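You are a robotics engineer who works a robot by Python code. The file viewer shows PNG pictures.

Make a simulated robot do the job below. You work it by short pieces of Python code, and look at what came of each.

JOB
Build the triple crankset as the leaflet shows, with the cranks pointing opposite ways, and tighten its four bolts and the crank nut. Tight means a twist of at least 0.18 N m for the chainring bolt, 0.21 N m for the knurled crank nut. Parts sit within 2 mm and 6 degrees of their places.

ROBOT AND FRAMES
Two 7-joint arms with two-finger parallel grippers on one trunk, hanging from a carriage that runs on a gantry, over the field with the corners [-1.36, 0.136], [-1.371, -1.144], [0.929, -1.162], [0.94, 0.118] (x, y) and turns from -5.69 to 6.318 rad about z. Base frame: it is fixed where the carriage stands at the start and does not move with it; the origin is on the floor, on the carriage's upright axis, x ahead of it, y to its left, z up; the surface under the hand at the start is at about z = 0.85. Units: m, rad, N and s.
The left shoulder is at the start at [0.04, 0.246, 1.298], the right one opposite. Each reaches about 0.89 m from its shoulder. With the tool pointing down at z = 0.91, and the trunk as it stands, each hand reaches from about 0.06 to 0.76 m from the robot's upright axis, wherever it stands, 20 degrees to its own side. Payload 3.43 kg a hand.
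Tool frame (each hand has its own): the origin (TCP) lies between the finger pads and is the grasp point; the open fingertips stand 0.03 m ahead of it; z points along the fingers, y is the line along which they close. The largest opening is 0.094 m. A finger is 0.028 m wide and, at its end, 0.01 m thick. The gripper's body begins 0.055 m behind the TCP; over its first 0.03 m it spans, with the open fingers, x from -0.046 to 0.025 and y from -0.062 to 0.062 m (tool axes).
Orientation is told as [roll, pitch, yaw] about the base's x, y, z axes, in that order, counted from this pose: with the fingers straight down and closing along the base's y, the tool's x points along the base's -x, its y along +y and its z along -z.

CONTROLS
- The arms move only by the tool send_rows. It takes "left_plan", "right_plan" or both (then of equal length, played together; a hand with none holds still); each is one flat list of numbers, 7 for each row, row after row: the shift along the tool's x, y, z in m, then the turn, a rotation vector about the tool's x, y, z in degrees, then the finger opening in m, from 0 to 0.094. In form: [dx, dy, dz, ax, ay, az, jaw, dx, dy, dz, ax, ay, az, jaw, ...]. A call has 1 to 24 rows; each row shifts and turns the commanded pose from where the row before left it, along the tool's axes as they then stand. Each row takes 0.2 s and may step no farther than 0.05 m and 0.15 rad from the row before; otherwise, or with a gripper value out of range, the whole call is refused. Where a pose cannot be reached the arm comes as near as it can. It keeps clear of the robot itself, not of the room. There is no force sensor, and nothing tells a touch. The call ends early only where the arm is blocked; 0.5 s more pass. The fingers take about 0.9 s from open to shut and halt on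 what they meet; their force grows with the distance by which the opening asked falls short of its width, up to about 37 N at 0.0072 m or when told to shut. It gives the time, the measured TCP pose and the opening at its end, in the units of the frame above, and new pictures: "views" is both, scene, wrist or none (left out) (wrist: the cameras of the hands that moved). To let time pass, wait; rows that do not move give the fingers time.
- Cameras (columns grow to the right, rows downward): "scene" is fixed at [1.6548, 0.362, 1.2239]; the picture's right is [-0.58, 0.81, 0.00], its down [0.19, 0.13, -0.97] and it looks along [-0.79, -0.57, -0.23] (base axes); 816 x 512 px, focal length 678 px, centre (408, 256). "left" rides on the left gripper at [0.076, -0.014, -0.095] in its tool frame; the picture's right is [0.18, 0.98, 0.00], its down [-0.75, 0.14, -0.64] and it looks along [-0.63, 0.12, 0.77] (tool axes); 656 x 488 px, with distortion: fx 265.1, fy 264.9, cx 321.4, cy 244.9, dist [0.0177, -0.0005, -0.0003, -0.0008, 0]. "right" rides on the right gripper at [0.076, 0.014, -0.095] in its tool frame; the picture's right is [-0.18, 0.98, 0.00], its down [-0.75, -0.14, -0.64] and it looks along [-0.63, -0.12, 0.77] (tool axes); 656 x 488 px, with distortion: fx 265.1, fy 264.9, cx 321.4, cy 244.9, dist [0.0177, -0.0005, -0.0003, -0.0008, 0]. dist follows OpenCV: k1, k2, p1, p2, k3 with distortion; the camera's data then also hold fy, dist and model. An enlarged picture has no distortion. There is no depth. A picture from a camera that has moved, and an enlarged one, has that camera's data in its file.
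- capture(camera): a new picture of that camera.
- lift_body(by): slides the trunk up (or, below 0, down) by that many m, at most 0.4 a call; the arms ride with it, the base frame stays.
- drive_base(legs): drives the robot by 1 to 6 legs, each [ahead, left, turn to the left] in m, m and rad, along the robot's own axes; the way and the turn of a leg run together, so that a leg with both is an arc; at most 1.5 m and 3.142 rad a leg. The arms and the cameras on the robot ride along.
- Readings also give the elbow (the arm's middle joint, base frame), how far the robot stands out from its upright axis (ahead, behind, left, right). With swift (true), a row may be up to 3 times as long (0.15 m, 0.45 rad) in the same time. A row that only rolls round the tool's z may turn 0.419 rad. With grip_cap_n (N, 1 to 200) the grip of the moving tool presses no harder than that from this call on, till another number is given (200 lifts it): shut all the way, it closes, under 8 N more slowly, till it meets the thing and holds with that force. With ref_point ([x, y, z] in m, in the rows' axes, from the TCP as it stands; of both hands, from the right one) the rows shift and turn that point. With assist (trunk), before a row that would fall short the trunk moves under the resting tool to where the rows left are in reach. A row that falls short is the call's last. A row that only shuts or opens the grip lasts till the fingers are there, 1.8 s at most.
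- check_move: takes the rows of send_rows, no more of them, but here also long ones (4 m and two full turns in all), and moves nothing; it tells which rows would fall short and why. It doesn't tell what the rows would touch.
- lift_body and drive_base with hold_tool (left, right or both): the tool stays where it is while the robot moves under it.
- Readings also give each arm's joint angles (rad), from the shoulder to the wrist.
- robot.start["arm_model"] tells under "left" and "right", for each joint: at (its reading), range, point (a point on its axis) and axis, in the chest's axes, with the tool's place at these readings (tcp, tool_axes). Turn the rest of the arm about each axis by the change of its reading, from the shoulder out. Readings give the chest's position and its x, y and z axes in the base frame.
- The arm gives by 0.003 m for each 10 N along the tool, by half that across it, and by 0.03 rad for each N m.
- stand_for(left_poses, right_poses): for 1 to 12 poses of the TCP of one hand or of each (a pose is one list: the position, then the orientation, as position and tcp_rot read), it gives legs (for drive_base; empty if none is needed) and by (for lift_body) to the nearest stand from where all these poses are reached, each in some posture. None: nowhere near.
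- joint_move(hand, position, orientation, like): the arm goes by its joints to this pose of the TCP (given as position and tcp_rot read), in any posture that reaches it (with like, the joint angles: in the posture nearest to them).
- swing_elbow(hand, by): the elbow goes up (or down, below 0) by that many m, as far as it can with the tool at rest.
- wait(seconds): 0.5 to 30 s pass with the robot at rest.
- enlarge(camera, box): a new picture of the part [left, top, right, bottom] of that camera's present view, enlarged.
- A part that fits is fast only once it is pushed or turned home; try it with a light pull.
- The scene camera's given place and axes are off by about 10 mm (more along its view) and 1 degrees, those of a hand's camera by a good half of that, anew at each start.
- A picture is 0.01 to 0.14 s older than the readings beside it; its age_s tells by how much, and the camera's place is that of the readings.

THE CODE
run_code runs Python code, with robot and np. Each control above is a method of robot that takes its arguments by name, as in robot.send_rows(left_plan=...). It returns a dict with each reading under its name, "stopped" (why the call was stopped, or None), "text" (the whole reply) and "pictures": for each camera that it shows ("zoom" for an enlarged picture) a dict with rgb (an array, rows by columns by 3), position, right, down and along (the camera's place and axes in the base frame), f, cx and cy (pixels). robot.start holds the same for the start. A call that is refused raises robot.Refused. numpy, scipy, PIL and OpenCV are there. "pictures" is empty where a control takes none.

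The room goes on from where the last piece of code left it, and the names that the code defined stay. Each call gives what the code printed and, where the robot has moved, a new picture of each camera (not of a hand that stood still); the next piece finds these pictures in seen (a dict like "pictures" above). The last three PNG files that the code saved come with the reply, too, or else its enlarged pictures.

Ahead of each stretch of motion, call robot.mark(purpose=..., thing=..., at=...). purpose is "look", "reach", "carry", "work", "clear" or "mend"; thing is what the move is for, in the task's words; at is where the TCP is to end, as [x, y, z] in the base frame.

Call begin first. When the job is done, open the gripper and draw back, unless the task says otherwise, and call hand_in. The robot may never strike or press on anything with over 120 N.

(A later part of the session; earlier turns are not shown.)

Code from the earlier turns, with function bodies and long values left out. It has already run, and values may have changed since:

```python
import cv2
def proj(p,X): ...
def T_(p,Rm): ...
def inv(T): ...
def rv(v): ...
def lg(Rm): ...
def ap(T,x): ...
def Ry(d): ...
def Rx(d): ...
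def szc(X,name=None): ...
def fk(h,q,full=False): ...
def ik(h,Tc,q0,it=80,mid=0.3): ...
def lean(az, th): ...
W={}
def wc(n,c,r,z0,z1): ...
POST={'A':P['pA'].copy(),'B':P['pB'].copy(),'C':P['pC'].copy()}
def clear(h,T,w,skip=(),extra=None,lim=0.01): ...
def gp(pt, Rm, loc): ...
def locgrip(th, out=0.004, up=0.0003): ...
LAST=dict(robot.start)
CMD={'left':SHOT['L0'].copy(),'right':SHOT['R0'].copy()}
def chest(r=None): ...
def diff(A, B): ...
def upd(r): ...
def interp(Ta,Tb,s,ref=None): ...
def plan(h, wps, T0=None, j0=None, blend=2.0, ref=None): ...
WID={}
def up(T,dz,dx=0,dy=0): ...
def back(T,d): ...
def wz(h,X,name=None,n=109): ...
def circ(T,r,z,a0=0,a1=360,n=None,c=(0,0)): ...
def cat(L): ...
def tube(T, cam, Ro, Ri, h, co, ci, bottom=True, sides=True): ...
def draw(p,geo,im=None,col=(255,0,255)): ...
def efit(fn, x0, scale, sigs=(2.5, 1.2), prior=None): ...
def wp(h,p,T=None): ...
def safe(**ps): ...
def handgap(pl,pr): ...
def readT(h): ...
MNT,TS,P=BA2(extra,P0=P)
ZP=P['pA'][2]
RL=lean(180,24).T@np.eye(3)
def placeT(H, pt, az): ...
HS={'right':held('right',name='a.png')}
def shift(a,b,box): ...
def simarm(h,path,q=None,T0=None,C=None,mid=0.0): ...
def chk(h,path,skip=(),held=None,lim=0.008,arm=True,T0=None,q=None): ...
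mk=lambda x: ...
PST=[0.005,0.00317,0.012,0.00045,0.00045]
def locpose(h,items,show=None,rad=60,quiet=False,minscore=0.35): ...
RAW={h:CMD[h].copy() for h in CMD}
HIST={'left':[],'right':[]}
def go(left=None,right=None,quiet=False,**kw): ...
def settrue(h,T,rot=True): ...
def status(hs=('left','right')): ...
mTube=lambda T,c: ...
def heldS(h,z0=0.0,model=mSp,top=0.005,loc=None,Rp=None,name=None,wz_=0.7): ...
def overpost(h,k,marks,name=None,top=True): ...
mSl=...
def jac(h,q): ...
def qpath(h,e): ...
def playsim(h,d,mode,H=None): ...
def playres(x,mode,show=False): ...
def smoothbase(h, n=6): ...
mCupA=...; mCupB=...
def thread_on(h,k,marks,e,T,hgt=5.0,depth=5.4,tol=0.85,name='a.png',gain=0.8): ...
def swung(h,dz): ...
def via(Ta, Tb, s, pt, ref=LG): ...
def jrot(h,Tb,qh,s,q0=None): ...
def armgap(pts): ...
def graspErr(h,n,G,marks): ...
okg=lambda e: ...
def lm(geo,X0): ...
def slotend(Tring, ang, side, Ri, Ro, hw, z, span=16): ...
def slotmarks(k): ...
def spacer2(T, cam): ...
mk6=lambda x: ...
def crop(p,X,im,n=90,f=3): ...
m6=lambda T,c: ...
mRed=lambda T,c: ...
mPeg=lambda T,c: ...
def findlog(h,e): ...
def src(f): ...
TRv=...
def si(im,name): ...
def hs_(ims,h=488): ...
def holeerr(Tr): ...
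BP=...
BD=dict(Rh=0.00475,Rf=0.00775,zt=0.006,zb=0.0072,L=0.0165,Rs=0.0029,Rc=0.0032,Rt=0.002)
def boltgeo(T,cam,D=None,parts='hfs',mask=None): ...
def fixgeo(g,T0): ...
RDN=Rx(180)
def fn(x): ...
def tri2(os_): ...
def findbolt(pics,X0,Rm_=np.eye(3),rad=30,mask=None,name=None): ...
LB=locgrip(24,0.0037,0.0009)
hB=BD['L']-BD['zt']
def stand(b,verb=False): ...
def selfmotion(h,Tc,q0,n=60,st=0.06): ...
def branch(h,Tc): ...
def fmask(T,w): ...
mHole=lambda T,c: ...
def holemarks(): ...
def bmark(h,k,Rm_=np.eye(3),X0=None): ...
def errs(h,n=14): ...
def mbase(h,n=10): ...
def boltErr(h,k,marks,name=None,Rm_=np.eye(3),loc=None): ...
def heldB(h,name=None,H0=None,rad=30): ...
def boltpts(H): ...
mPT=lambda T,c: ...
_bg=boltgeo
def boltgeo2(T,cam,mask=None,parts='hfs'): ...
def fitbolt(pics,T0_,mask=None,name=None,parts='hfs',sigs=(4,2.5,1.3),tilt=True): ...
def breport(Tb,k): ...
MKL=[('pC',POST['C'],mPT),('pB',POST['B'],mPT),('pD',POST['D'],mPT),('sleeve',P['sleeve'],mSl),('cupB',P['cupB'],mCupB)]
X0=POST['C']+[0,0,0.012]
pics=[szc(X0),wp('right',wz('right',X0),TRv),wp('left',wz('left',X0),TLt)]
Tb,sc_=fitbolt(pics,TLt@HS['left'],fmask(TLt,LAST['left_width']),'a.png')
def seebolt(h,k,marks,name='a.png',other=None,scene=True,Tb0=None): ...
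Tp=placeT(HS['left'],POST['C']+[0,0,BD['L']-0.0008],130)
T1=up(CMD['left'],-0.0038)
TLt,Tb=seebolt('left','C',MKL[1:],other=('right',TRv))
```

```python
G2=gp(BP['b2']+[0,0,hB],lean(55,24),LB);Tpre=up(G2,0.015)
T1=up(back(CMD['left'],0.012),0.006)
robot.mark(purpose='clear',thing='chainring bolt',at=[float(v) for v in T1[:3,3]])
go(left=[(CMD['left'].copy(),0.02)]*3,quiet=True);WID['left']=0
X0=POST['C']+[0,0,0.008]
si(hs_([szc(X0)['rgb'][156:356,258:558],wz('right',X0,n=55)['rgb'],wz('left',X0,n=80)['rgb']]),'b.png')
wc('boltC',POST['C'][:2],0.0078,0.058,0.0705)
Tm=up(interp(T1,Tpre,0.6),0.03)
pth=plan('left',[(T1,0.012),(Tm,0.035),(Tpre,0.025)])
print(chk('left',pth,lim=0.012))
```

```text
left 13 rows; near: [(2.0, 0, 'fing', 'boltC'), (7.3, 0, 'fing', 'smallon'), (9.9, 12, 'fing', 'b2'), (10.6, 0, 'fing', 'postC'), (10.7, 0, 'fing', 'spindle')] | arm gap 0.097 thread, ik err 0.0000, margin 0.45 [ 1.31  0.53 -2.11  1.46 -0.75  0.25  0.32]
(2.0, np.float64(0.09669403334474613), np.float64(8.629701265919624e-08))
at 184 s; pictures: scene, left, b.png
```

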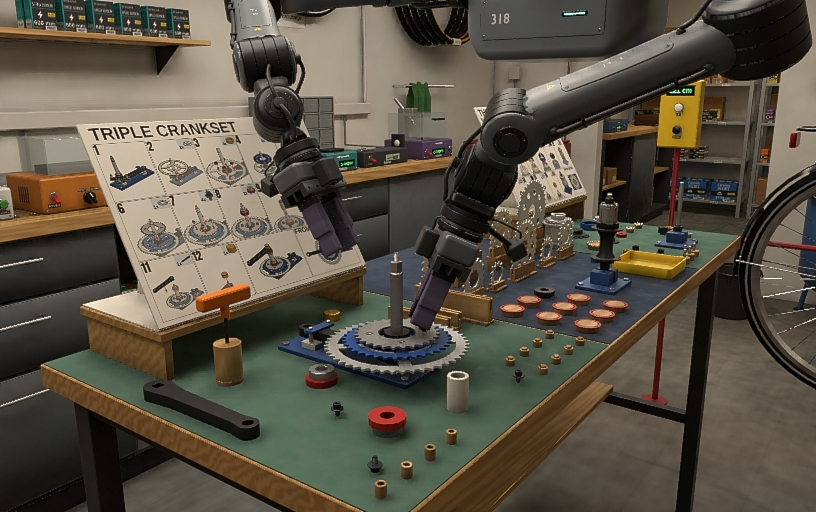

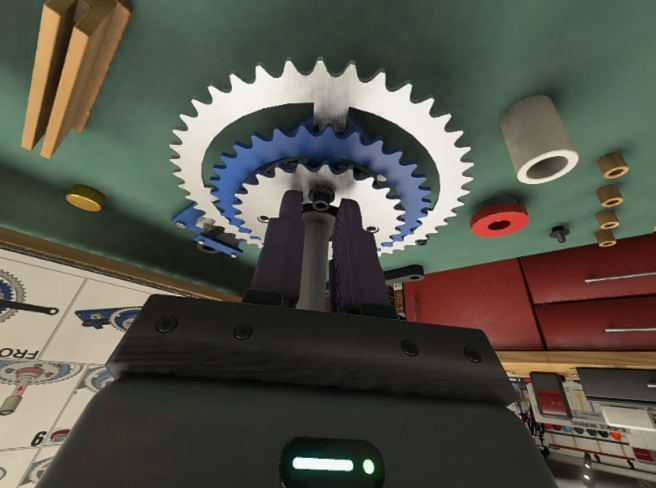

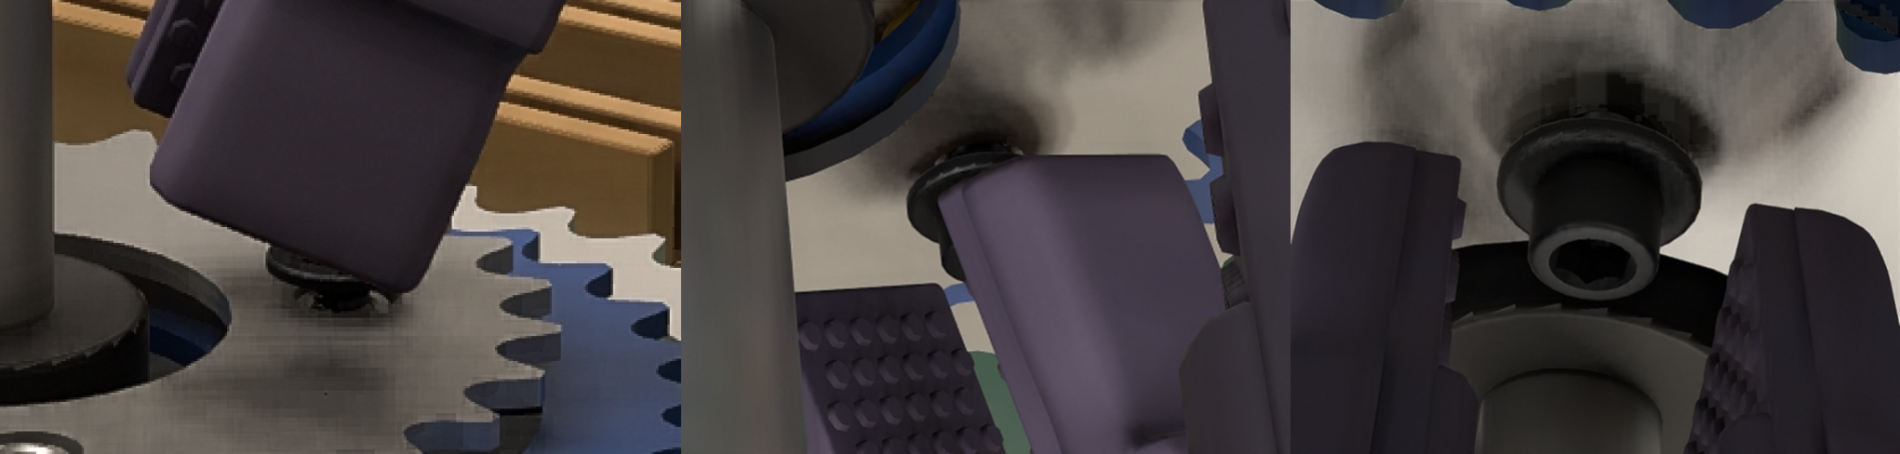

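```python
robot.mark(purpose='reach',thing='chainring bolt',at=[float(v) for v in G2[:3,3]])
go(left=pth)
X0=POST['C']+[0,0,0.008];pics=[szc(X0),wp('right',wz('right',X0),TRv)]
def ringmask(X,cam):
    return X[:,2]>ZP+0.0015
Tb,sc_=fitbolt(pics,T_(POST['C']+[0,0,0.0122],np.eye(3)),ringmask,'b.png');print(sc_);breport(Tb,'C')
eL=boltErr('left','b2',[bmark('left','b1'),('sleeve',P['sleeve'],mSl),('cupB',P['cupB'],mCupB),('a4',P['a4'],mPeg),('a3',P['a3'],mPeg)][:3],'a.png')
```

```text
left pos [ 0.8871 -0.0106  0.9092] read-cmd [ 0.23  2.01  0.01  0.37 -0.17 -0.25] w 0.02 q [ 1.31  0.53 -2.12  1.45 -0.74  0.24  0.32] elb [0.803 0.236 1.346]
0.8721665424309346
bolt tip - post C [ 0.55  0.11 -4.8 ] head [ 0.43  0.21 11.5 ] tilt [-0.4  0.4]
res [0.04 0.03] true-cmd [ 0.23  2.13 -0.03  0.38 -0.17 -0.26] true-read [-0.    0.12 -0.04]
left b2 in the jaws: inward, side, up [  2.22   1.12 -14.93]
at 187 s; pictures: scene, left, b.png, a.png
```

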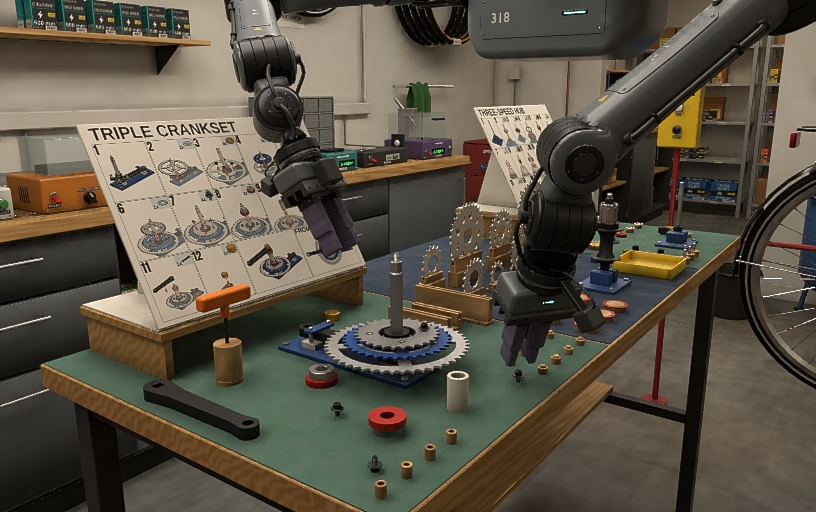

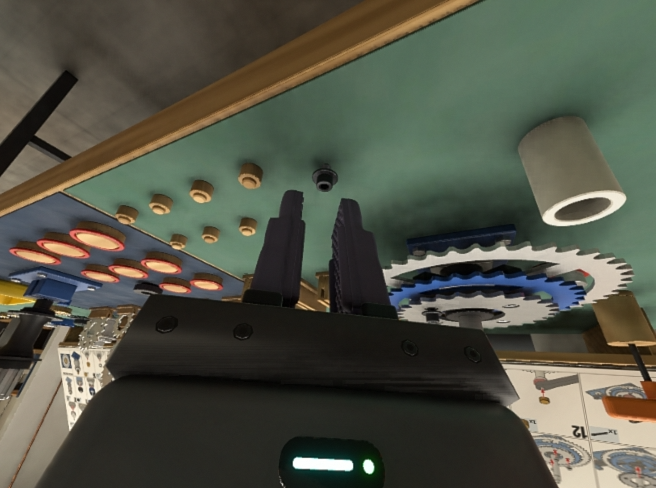

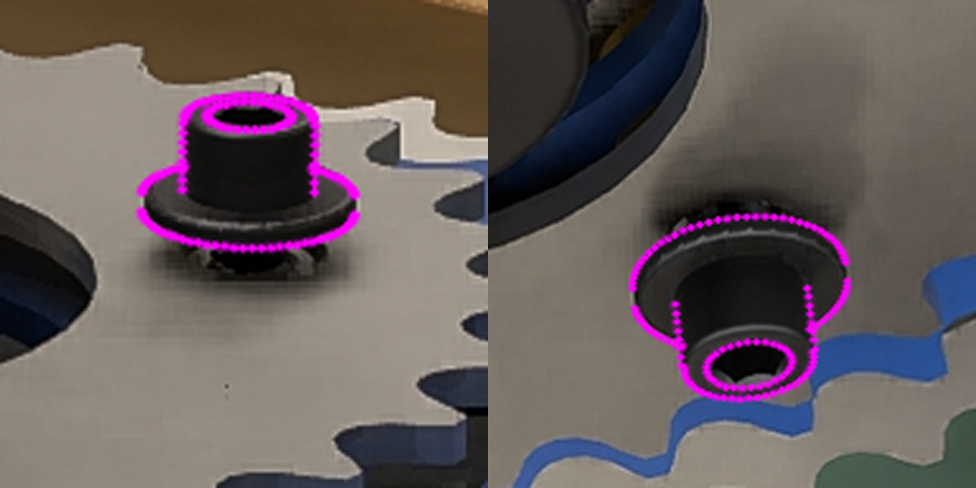

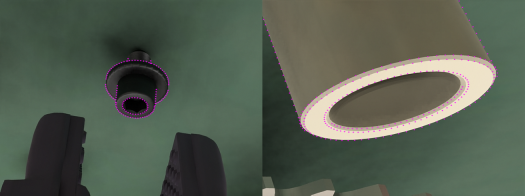

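```python
print(mbase('left'));CMD['left']=up(CMD['left'],0,0,0.0006)
LB=locgrip(24,0.0032,0.0011);G2=gp(BP['b2']+[0,0,hB],lean(55,24),LB)
go(left=plan('left',[(up(G2,0.004),0.006),(G2,0.003)],blend=1))
MK2=[('sleeve',P['sleeve'],mSl),('a4',P['a4'],mPeg),('b4',P['b4'],mPeg)]
eL=boltErr('left','b2',MK2[:1],'a.png')
si(hs_([szc(BP['b2']+[0,0,0.01])['rgb'][156:356,258:558],wz('left',BP['b2']+[0,0,0.012],n=80)['rgb']]),'b.png')
```

```text
[ 4.0138 -1.1204 -0.9898]
left pos [ 0.8859 -0.0139  0.8956] read-cmd [ 0.03  0.22  0.79  0.35 -0.09 -0.08] w 0.02 q [ 1.28  0.51 -2.12  1.41 -0.73  0.25  0.31] elb [0.801 0.231 1.333]
res [0.02 0.02] true-cmd [ 0.37 -0.21  0.78  0.29 -0.09 -0.13] true-read [ 0.34 -0.43 -0.02]
left b2 in the jaws: inward, side, up [ 0.22 -0.37 -0.76]
at 188 s; pictures: scene, left, a.png, b.png
```

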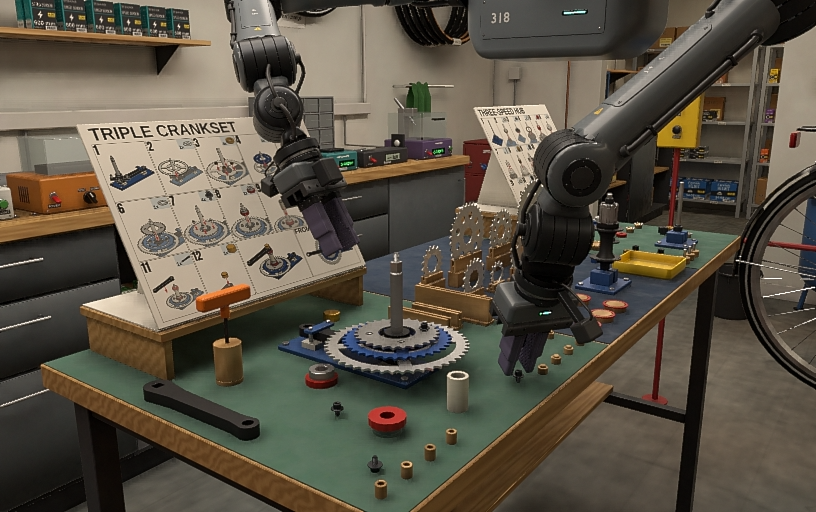

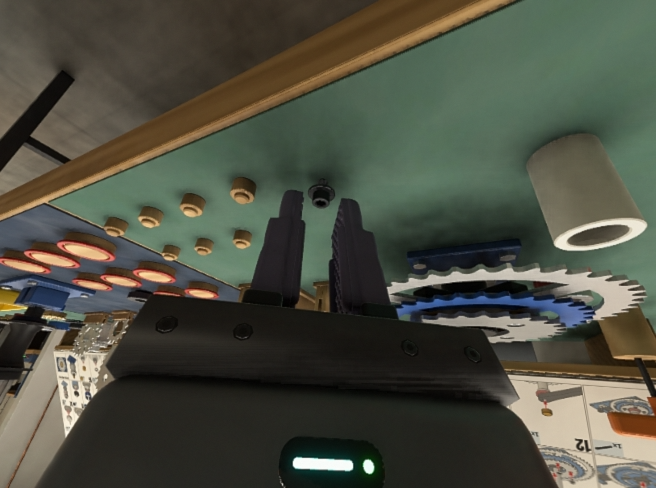

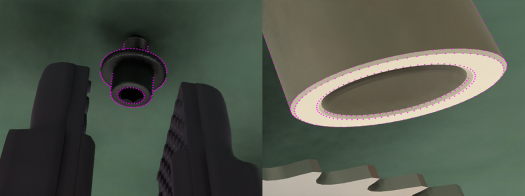

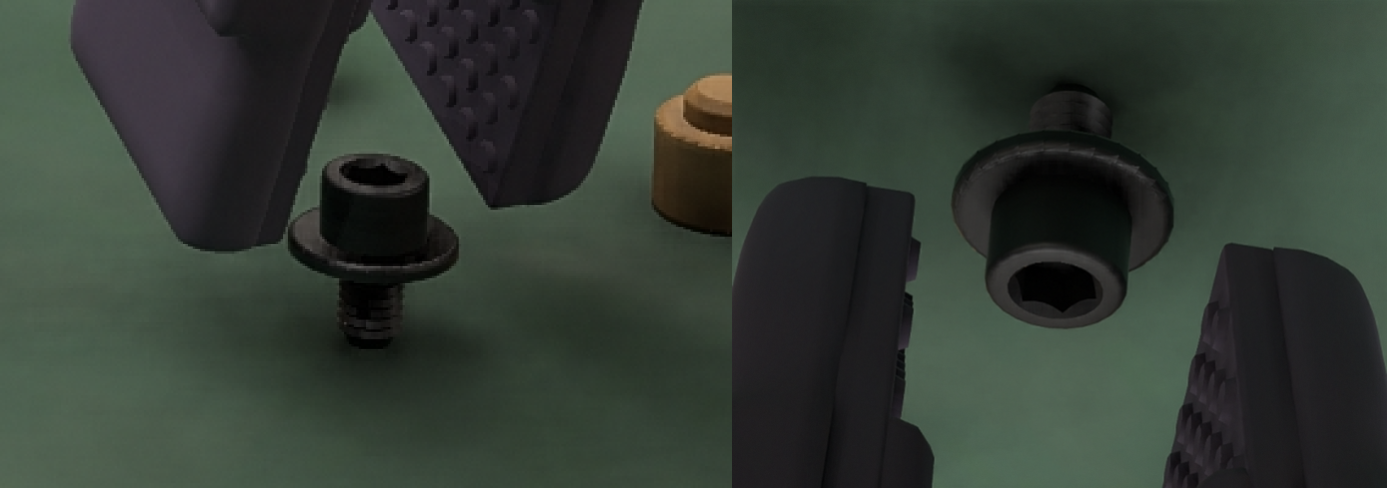

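```python
T1=up(CMD['left'],-0.0005)
go(left=[(T1,0.02),(T1,0.0)],grip_cap_n=16)
Hh=heldB('left','b.png')
si(szc(BP['b2']+[0,0,0.01])['rgb'][156:356,258:558].repeat(2,0).repeat(2,1),'a.png')
```

```text
left pos [ 0.8866 -0.0136  0.8936] read-cmd [ 0.11 -0.1  -0.36  0.35 -0.02 -0.16] w 0.0088 q [ 1.28  0.51 -2.12  1.4  -0.73  0.25  0.31] elb [0.799 0.232 1.335]
held bolt: head off [0.98 0.18 0.63] tip off [ 3.05 -0.64  0.78] axis tilt [-7.3  2.9] score 0.92
at 189 s; pictures: scene, left, b.png, a.png
```

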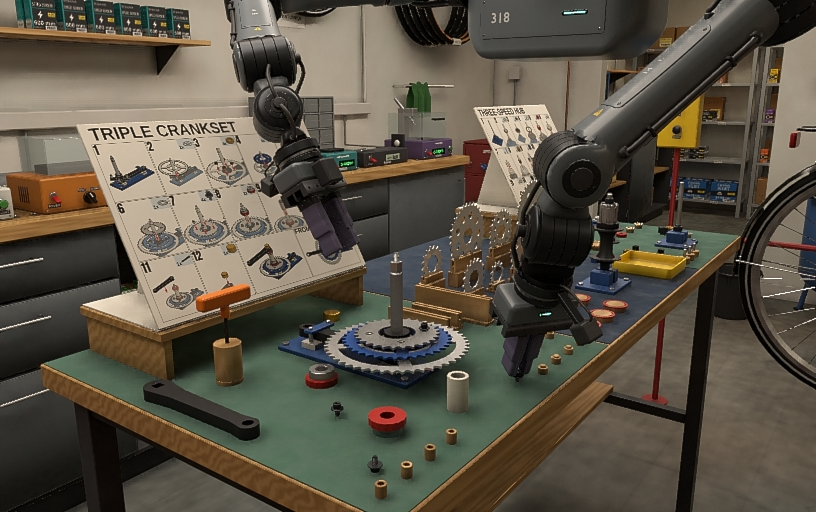

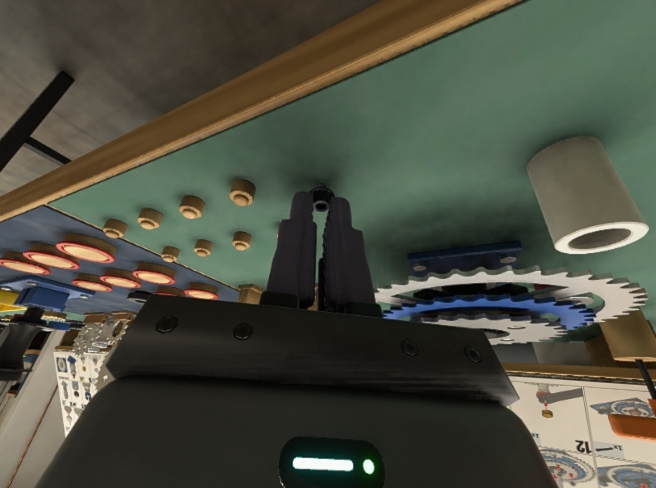

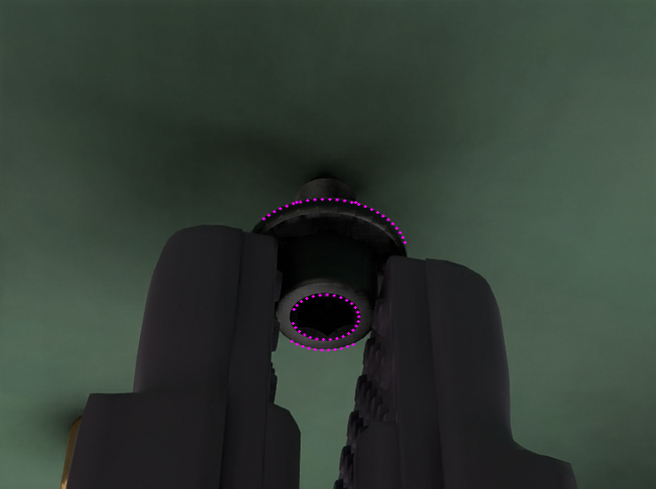

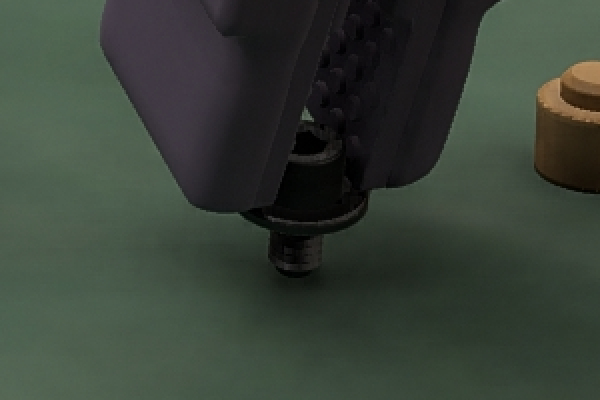

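```python
W.pop('b2',None);WID['left']=0.009
HS['left']=T_(LB+RL[:,2]*BD['zt']+RL@[0.0008,0,0.0005],RL@Ry(-6))
Hpl=T_(ap(HS['left'],[0,0,-BD['L']]),RL@Ry(-3))
Tp=placeT(Hpl,POST['B']+[0,0,0.006],50)
T1=up(CMD['left'],0.03);T2=up(interp(CMD['left'],Tp,0.25),0.055);T3=up(interp(CMD['left'],Tp,0.9),0.016,0.002,0.004)
pth=plan('left',[(T1,0.015),(T2,0.03),(T3,0.03),(Tp,0.01)])
r_=chk('left',pth,held=boltpts(HS['left']),skip=('table',),lim=0.012);print(np.degrees(np.arccos(-Tp[2,2])))
robot.mark(purpose='carry',thing='chainring bolt',at=[float(v) for v in Tp[:3,3]])
MKB=[('pB',POST['B'],mPT),('pA',POST['A'],mPT),('cupA',P['cupA'],mCupA),('sleeve',P['sleeve'],mSl),('cupB',P['cupB'],mCupB)]
if r_[0]>4:
    go(left=pth)
    BC=Tb[:3,3].copy()
    TLt,Tb=seebolt('left','B',MKB+[bmark('left','bC',X0=BC)],other=('right',TRv))
```

```text
left 12 rows; near: [(4.6, 11, 'held', 'smallon'), (5.8, 11, 'held', 'postB'), (8.3, 11, 'fing', 'spindle')] | arm gap 0.096 thread, ik err 0.0000, margin 0.45 [ 1.38  0.09 -2.1   1.   -0.89  0.47  0.33]
20.999999999999982
left pos [ 0.9801 -0.1416  0.9571] read-cmd [-1.14 -2.22 -1.29  0.28  0.16  0.07] w 0.0087 q [ 1.37  0.08 -2.09  0.98 -0.91  0.46  0.32] elb [0.844 0.086 1.358]
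res [0.07 0.11 0.09 0.1 ] true-cmd [-0.23 -1.71 -0.5   0.22  0.08  0.15] true-read [0.91 0.5  0.79]
score 0.79 vs hand [0.32 0.17 0.58]
bolt tip - post B [-0.8  -0.84  6.11] head [ 0.6  -0.78 22.35] tilt [4.9 0.2]
at 192 s; pictures: scene, left, a.png
```

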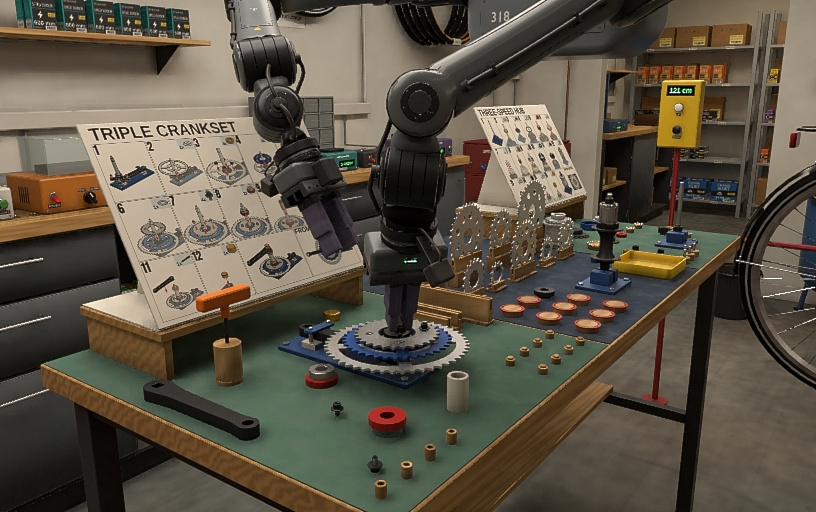

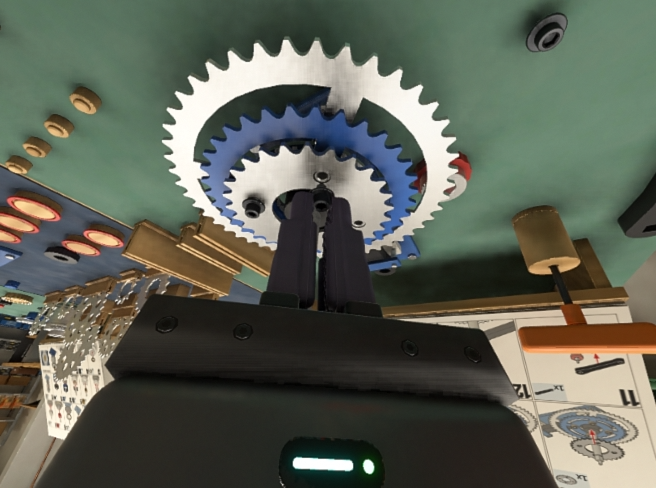

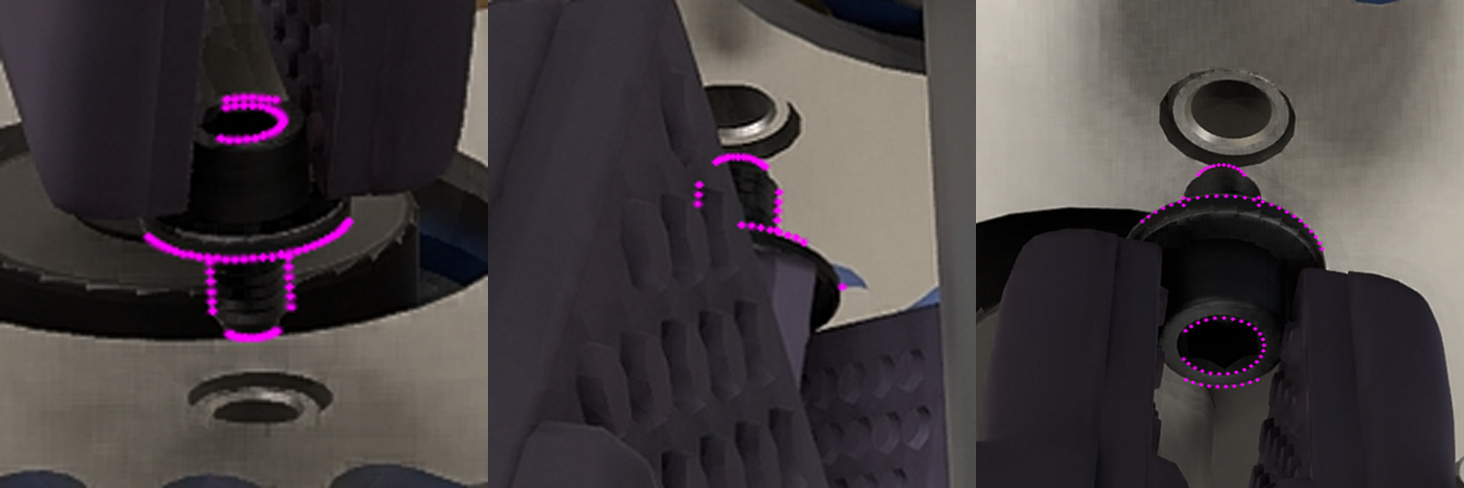

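```python
KEYL=wp('left',wz('left',[1.107,-0.334,0.94],n=200),TLt)
def insert_bolt(h,k,marks,T,Tb,other=None,scene=True):
    HS[h]=inv(T)@Tb;tip=ap(HS[h],[0,0,-BD['L']]);mbase(h);CMD[h]=T_(0.65*CMD[h][:3,3]+0.35*T[:3,3],CMD[h][:3,:3])
    dR=T[:3,:3]@CMD[h][:3,:3].T
    Tp=T_(POST[k]+[0,0,-0.0005]-T[:3,:3]@tip,CMD[h][:3,:3])
    go(**{h:plan(h,[(up(Tp,0.003),0.004),(Tp,0.002)],blend=1)},quiet=True)
    T,Tb=seebolt(h,k,marks,other=other,scene=scene);e_=ap(T@HS[h],[0,0,-BD['L']])-POST[k];print('by hand pose',(e_*1000).round(2))
    return T,Tb,e_
MKB2=MKB+[bmark('left','bC',X0=BC)]
TLt,Tb,e_=insert_bolt('left','B',MKB2,TLt,Tb)
si(KEYL['rgb'],'b.png')
```

```text
res [0.07 0.03 0.08] true-cmd [-1.01 -0.21  0.09  0.19 -0.02  0.16] true-read [ 0.04 -0.47  0.33]
score 0.82 vs hand [-0.12 -0.26 -0.25]
bolt tip - post B [-1.22 -0.74 -0.64] head [ 0.32 -0.43 15.58] tilt [5.4 1.1]
by hand pose [-0.93 -0.23 -0.41]
at 193 s; pictures: scene, left, a.png, b.png
```

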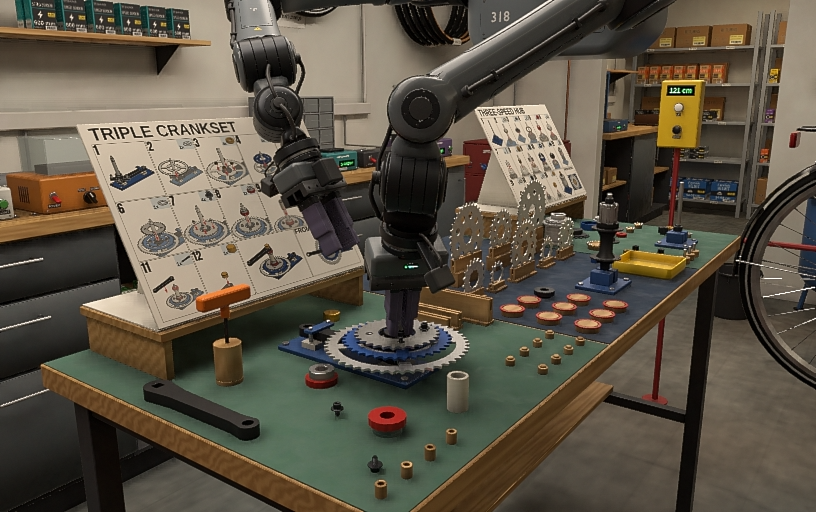

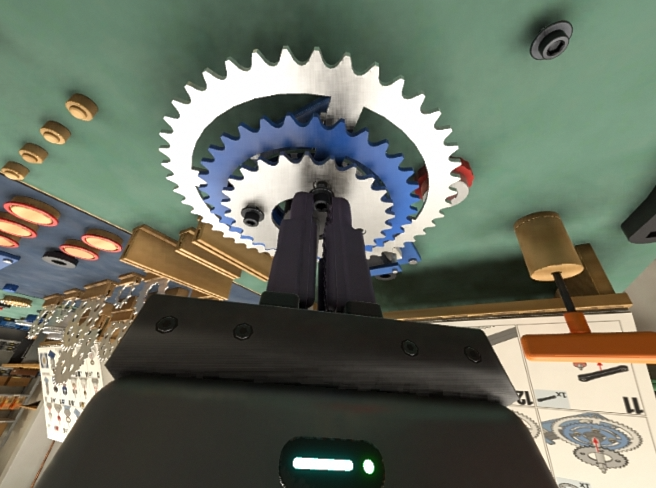

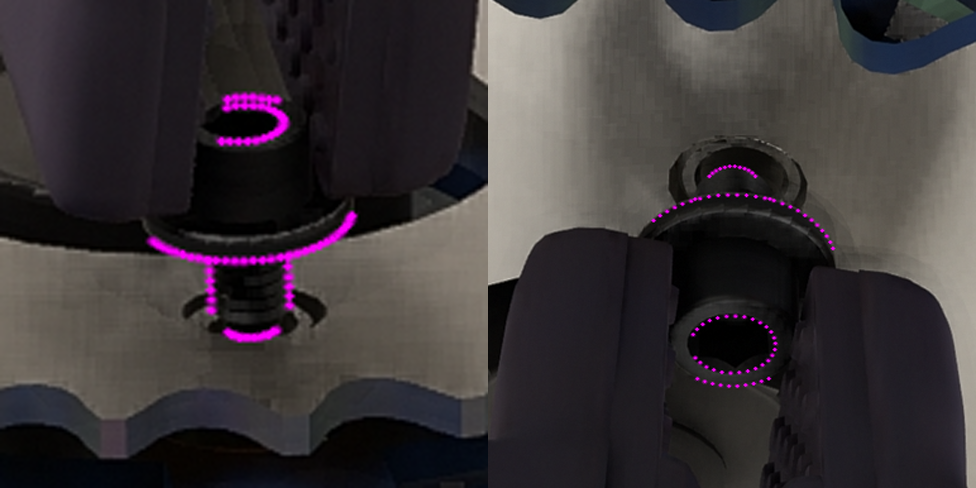

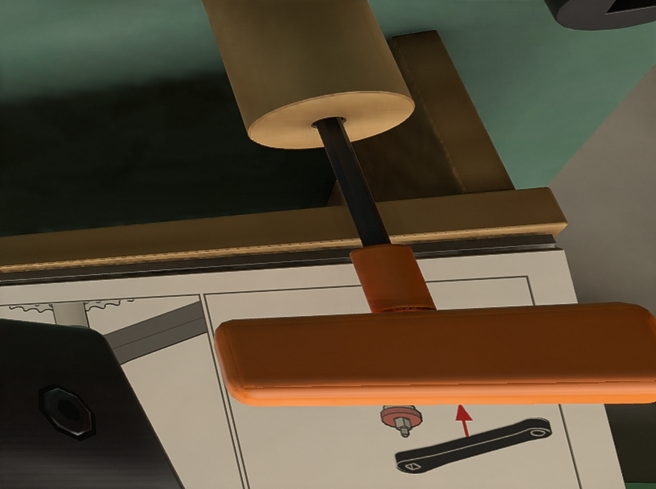

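```python
T1=up(CMD['left'],-0.0035,0.0002,0.0001)
go(left=plan('left',[(T1,0.0015)],blend=1),quiet=True)
TLt,Tb=seebolt('left','B',MKB2[1:]);print('by hand pose',((ap(TLt@HS['left'],[0,0,-BD['L']])-POST['B'])*1000).round(2))
```

```text
res [0.02 0.02] true-cmd [-0.5   0.64 -0.07  0.15  0.05  0.15] true-read [0.86 0.48 1.38]
score 0.56 vs hand [0.09 0.57 1.11]
bolt tip - post B [ 0.57  0.66 -3.  ] head [ 1.21  1.33 13.28] tilt [2.2 2.4]
by hand pose [-0.27  0.69 -4.07]
at 194 s; pictures: scene, left, a.png
```

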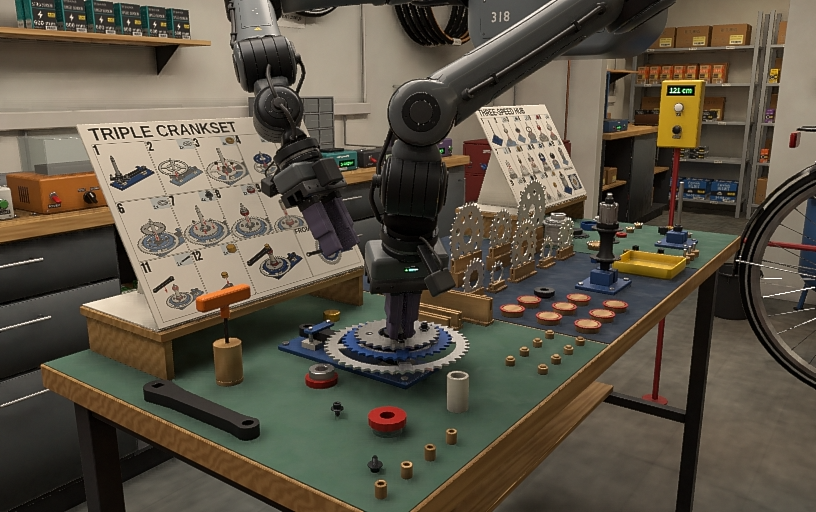

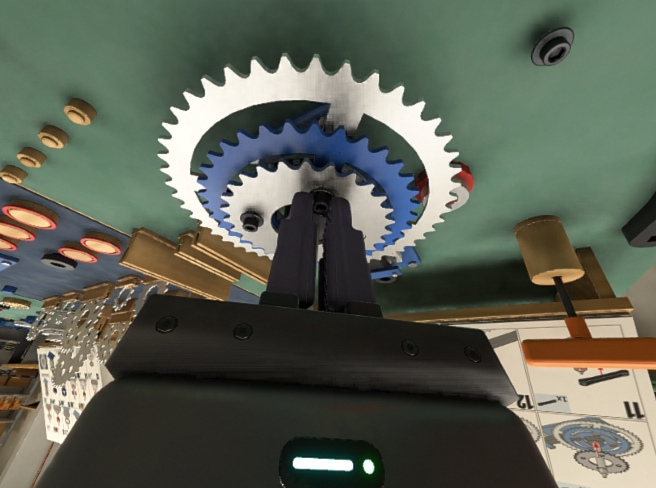

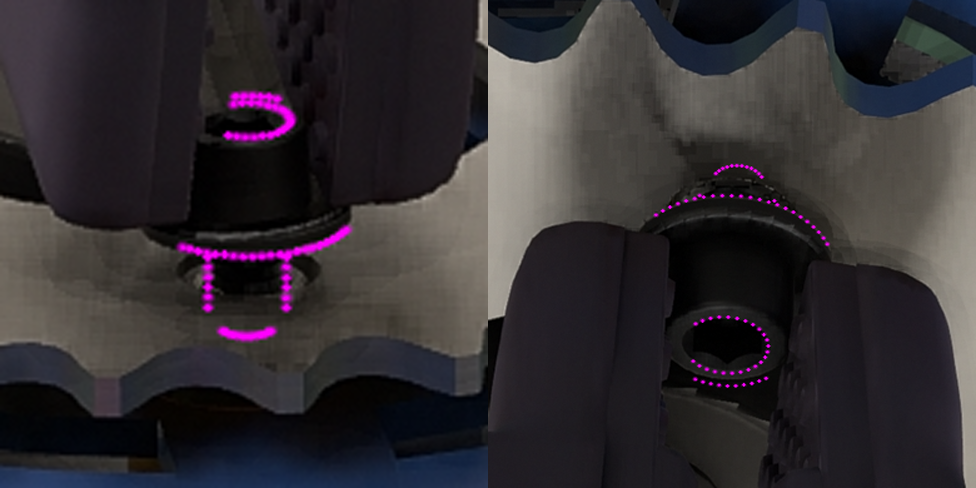

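```python
T1=up(back(CMD['left'],0.012),0.006);T2=up(T1,0.02,0.012,0.02)
robot.mark(purpose='clear',thing='chainring bolt',at=[float(v) for v in T2[:3,3]])
wc('boltB',POST['B'][:2],0.0078,0.058,0.0705)
pth=[(CMD['left'].copy(),0.02)]*3+plan('left',[(T1,0.012),(T2,0.02)],j0=0.02,blend=1.5)
go(left=pth);WID['left']=0
X0=POST['B']+[0,0,0.008];TLt=readT('left');pics=[szc(X0),wp('left',wz('left',X0),TLt)]
Tb,sc_=fitbolt(pics,T_(POST['B']+[0,0,0.0115],np.eye(3)),ringmask,'b.png');print(sc_);breport(Tb,'B')
for h in('left','right'):
    worst={}
    for s_ in np.linspace(0,1,16):
        for d,g,n in clear(h,up(readT(h),0,0.15*s_,0.06*s_),LAST[h+'_width'],(),None,0.05):worst[(g,n)]=min(worst.get((g,n),99),float(d))
    pts=ap(chest(),fk(h,LAST[h+'_joint angles'],True)[1]);print(h,sorted((v,k) for k,v in worst.items())[:5],min(armgap(pts+np.array([0.15,0.06,0])*s_) for s_ in np.linspace(0,1,8)))
print({k:v for k,v in LAST.items() if 'base' in k or 'chest' in k})
```

```text
left pos [ 0.9936 -0.1162  0.9854] read-cmd [-3.6  -0.07  0.92  0.22  0.07  0.15] w 0.0197 q [ 1.45  0.14 -2.11  1.05 -0.91  0.51  0.33] elb [0.844 0.108 1.382]
0.5532912928848845
bolt tip - post B [ 2.01  1.1  -4.83] head [-0.21 -0.18 11.26] tilt [-7.8 -4.5]
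left [(34.0, ('fing', 'spindle')), (37.9, ('fing', 'boltB')), (38.5, ('fing', 'thread')), (44.4, ('fing', 'smallon'))] (np.float64(0.1325666094442962), 'thread')
right [(33.4, ('cam', 'leaflet'))] (np.float64(0.07974706786965016), 'leaflet')
{'chest position': [0.4691, -0.1595, 1.4378], 'chest axes': [[1.0, 0.0023, 0.0], [-0.0023, 1.0, 0.0], [0.0, 0.0, 1.0]]}
at 197 s; pictures: scene, left, b.png
```

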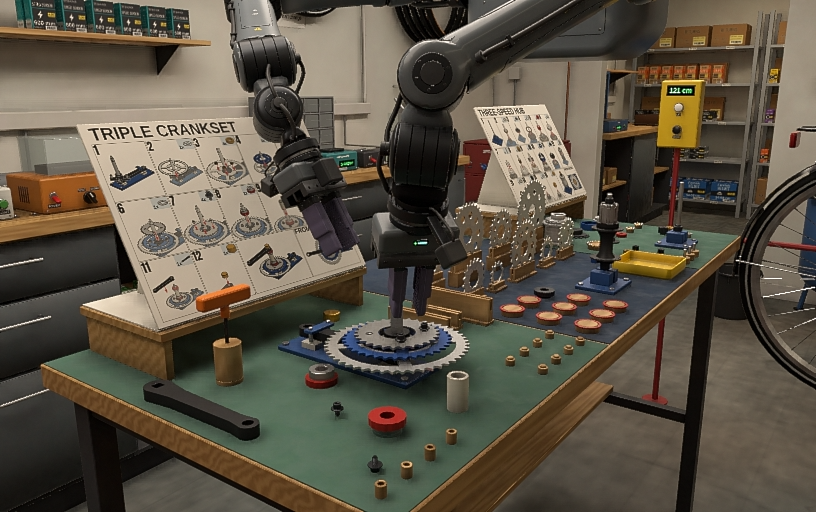

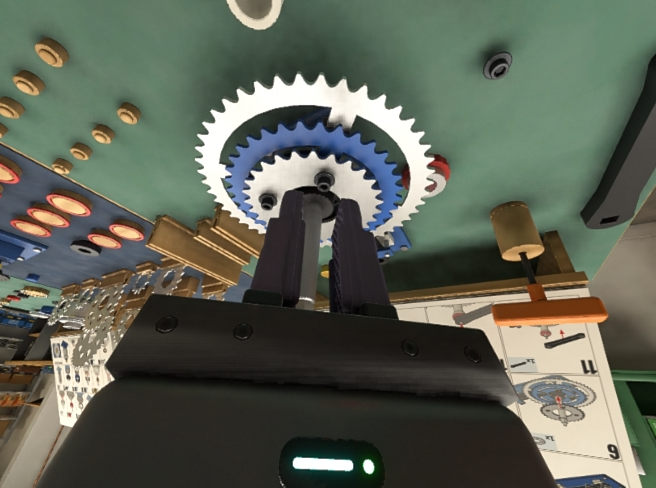

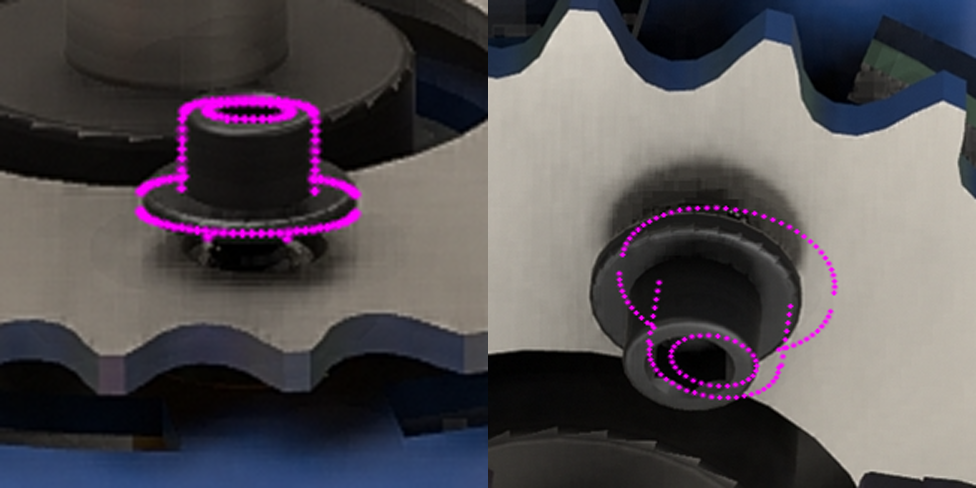

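```python
BB=POST['B']+[0.0003,0.0001,0.0115]
TLt,obs=locpose('left',[('pA',POST['A'],mPT),('cupA',P['cupA'],mCupA),bmark('left','bC',X0=BC),bmark('left','bB',X0=BB),bmark('left','b1'),('sleeve',P['sleeve'],mSl)],None,rad=50)
KEYL=wp('left',wz('left',[1.107,-0.334,0.935],n=180),TLt);CRL=wp('left',wz('left',[1.19,-0.33,0.866],n=180),TLt);KEYS=szc([1.107,-0.334,0.96])
robot.mark(purpose='reach',thing='chainring bolts',at=[1.098,-0.15,0.9])
r=upd(robot.drive_base(legs=[[0.15,0.06,0.0]]))
def resetcmd(hs=('left','right')):
    for h in hs:
        T=readT(h);CMD[h]=T.copy();RAW[h]=T.copy();HIST[h]=[]
print(r['text'][:300]);oldR={h:CMD[h][:3,:3].copy() for h in CMD}
resetcmd();status();print(LAST['chest position'],LAST['chest axes'])
for h in CMD:print(h,np.degrees(lg(CMD[h][:3,:3]@oldR[h].T)).round(2))
si(hs_([KEYL['rgb'],CRL['rgb']]),'a.png')
```

```text
pA [ 1.7 -3.1  3. ] 0.12;  cupA [-0.5  0.4 -0.1] 0.42;  bC [-0.2  0.2 -0.2] 0.82;  bB [-0.3  0.3 -0.1] 0.77;  b1 [-0.9  0.4  0.3] 0.74;res [0.09 0.04 0.01 0.07] true-cmd [-1.07  0.25  1.18  0.17  0.09  0.15] true-read [2.53 0.32 0.26]
time: 198.2
left_position: [1.144, -0.0605, 0.9857]
left_tcp_rot: [-0.003, -0.365, -2.267]
left_width: 0.0197
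left_joint angles: [1.449, 0.136, -2.112, 1.047, -0.909, 0.508, 0.328]
left_elbow: [0.9943, 0.1635, 1.3796]
right_position: [1.0857, -0.2343, 1.0319]
right_tcp_rot: [0.002, -0.526, 1.659]
ri
left pos [ 1.144  -0.0605  0.9857] read-cmd [0. 0. 0. 0. 0. 0.] w 0.0197 q [ 1.45  0.14 -2.11  1.05 -0.91  0.51  0.33] elb [0.994 0.164 1.38 ]
right pos [ 1.0857 -0.2343  1.0319] read-cmd [0. 0. 0. 0. 0. 0.] w 0.0337 q [ 1.44  0.75 -1.94  1.7  -0.74  0.2   0.85] elb [ 0.925 -0.559  1.392]
[0.6202, -0.102, 1.4378] [[1.0, -0.0017, 0.0001], [0.0017, 1.0, 0.0], [-0.0001, 0.0, 1.0]]
left [ 0.2   0.08 -0.07]
right [0.17 0.14 0.2 ]
at 198 s; pictures: scene, right, left, a.png
```

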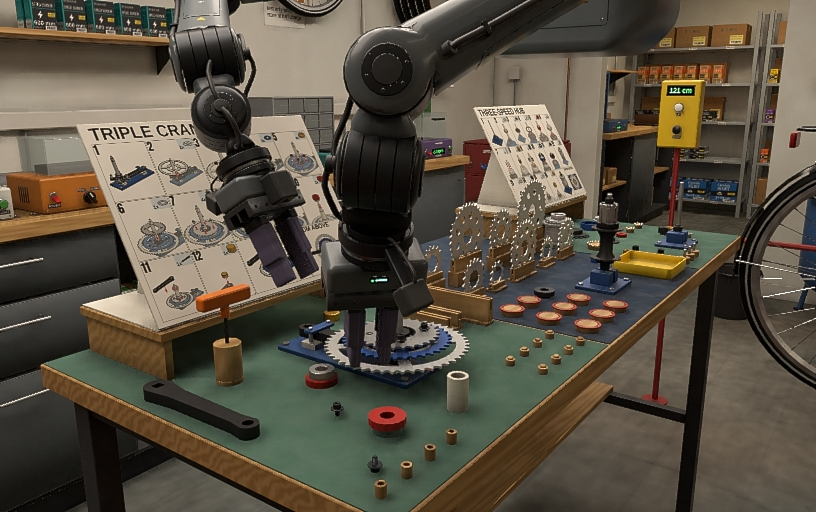

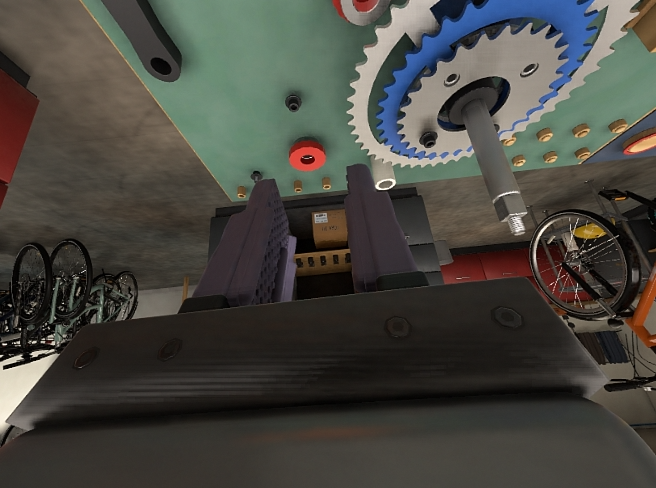

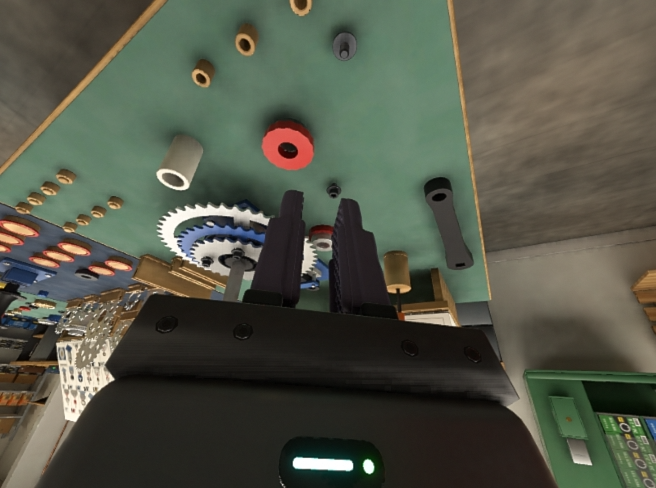

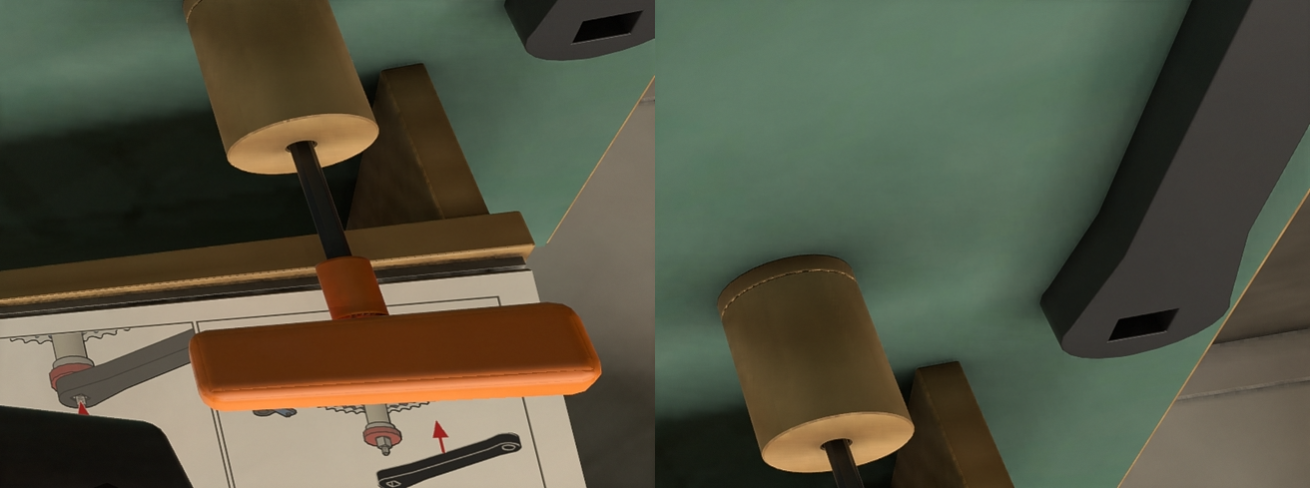

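```python
B1=(0.6202,-0.102,0,1.4378)
TRt,obs=locpose('right',[('pA',POST['A'],mPT),('pD',POST['D'],mPT),bmark('right','bB',X0=BB),bmark('right','b1'),('cupB',P['cupB'],mCupB)],None,rad=40)
TLt,obs=locpose('left',[bmark('left','b4',RDN),bmark('left','b1'),('cupB',P['cupB'],mCupB),('sleeve',P['sleeve'],mSl)],None,rad=40)
for h,T in(('right',TRt),('left',TLt)):CMD[h]=T.copy();RAW[h]=T.copy()
CRR=wp('right',wz('right',[1.192,-0.21,0.866],n=160),TRt);CRL2=wp('left',wz('left',[1.192,-0.28,0.866],n=160),TLt)
def RLof(th):return lean(180,th).T
LB4=locgrip(10,0.0045,0.0013)
G1=gp(BP['b1']+[0,0,hB],lean(-72,24),LB);G4=gp(BP['b4']+[0,0,BD['zb']],lean(80,10),LB4)
pr=plan('right',[(up(G1,0.05,0,-0.012),0.035,0.02),(up(G1,0.015),0.02)]);pl=plan('left',[(up(G4,0.05,0,0.005),0.025,0.016),(up(G4,0.016),0.02)])
print(chk('right',pr,lim=0.03),chk('left',pl,lim=0.02),handgap(pl,pr),handgap([(G4,0.016)],[(G1,0.02)]),safe(left=pl,right=pr))
H4=T_(LB4+RLof(10)[:,2]*(-BD['zb']),RLof(10)@RDN)   # bolt head frame in the left tool
HB0=T_(LB+RL[:,2]*BD['zt'],RL)
for thL,pt in((106,[1.08,-0.07,1.10]),(106,[1.05,-0.05,1.12]),(100,[1.08,-0.07,1.10])):
    TLh=gp(pt,lean(90,thL),H4[:3,3]);Tb_=TLh@H4;d=Tb_[:3,2];xin=np.array([0,0,1.])-d*d[2];xin/=np.linalg.norm(xin)
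    TRh=T_(pt,np.stack([xin,np.cross(d,xin),d],1))@inv(HB0)
    for h,T in(('left',TLh),('right',TRh)):
        q,e_,m=ik(h,inv(chest())@T,[0.8,0.6,-1.5,1.2,-0.4,1.2,0.8],mid=0.05);print(h,thL,T[:3,2].round(2),q.round(2),round(e_,4),round(m,2),armgap(ap(chest(),fk(h,q,True)[1])),clear(h,T,0.02,lim=0.04)[:3])
    print(handgap([(TLh,0.006)],[(TRh,0.02)]))
```

```text
pA [1.8 0.  0.2] 0.63;  pD [2.  0.  0.2] 0.62;  bB [ 1.6 -0.   0.1] 0.83;  b1 [1.5 0.  0.2] 0.78;  cupB [2.  0.2 0.6] 0.93;res [0.06 0.04 0.17 0.23 0.29] true-cmd [-1.27  0.14  0.04 -0.17  0.07  0.01] true-read [-1.27  0.14  0.04]
  b4 [-0.2 -0.4  0.8] 0.74;  b1 [ 0.3 -0.7  0.7] 0.8;  cupB [ 0.3 -0.7  0.7] 0.7;  sleeve [ 0.8 -1.   0.8] 0.64;res [0.15 0.13 0.07 0.07] true-cmd [ 0.17  0.85 -0.02  0.01 -0.04 -0.04] true-read [ 0.17  0.85 -0.02]
right 8 rows; near: [(10.1, 7, 'fing', 'b1'), (23.9, 6, 'fing', 'bigon'), (26.3, 7, 'fing', 'table'), (26.9, 5, 'cam', 'keyhandle'), (29.7, 7, 'fing', 'cupB')] | arm gap 0.087 keyhandle, ik err 0.0000, margin 0.52 [ 1.27  0.3  -2.05  1.23 -0.69  0.24  0.67]
left 8 rows; near: [(8.3, 7, 'fing', 'b4')] | arm gap 0.184 table, ik err 0.0000, margin 0.46 [ 1.28  0.11 -2.06  0.91 -0.87  0.2   0.73]
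(10.1, np.float64(0.08655164931335191), np.float64(1.0733364115617093e-07)) (8.3, np.float64(0.18374746813275064), np.float64(1.118227511728663e-07)) 0.06562580931682563 0.06571257692967256 True
left 106 [ 0.   -0.96  0.28] [ 0.58  0.71 -1.17  1.41 -0.19  1.09  0.72] 0.0 0.92 (np.float64(0.1675084199250621), 'table') []
right 106 [-0.    0.95  0.31] [ 0.59  0.55 -1.19  1.37 -0.17  1.    0.7 ] 0.0 0.95 (np.float64(-0.02854156160314742), 'leaflet') [(np.float64(34.7), 'wrist', 'keyhandle')]
0.003956008088970408
left 106 [ 0.   -0.96  0.28] [ 0.52  0.83 -1.13  1.57 -0.16  1.05  0.75] 0.0 0.94 (np.float64(0.19492714471601846), 'table') []
right 106 [-0.    0.95  0.31] [ 0.55  0.59 -1.18  1.52 -0.16  0.89  0.7 ] 0.0 0.99 (np.float64(-0.038644001590235566), 'leaflet') []
0.003956008088970414
left 100 [ 0.   -0.98  0.17] [ 0.63  0.77 -1.2   1.48 -0.22  0.99  0.72] 0.0 1.02 (np.float64(0.190263193181545), 'table') []
right 100 [-0.    0.91  0.41] [ 0.55  0.5  -1.16  1.29 -0.14  1.12  0.7 ] 0.0 0.89 (np.float64(-0.019556434685589624), 'leaflet') [(np.float64(37.1), 'wrist', 'keyhandle')]
0.0039560080889705
at 198 s; pictures: scene, 832_zoom.png, 833_zoom.png, 834_zoom.png
```

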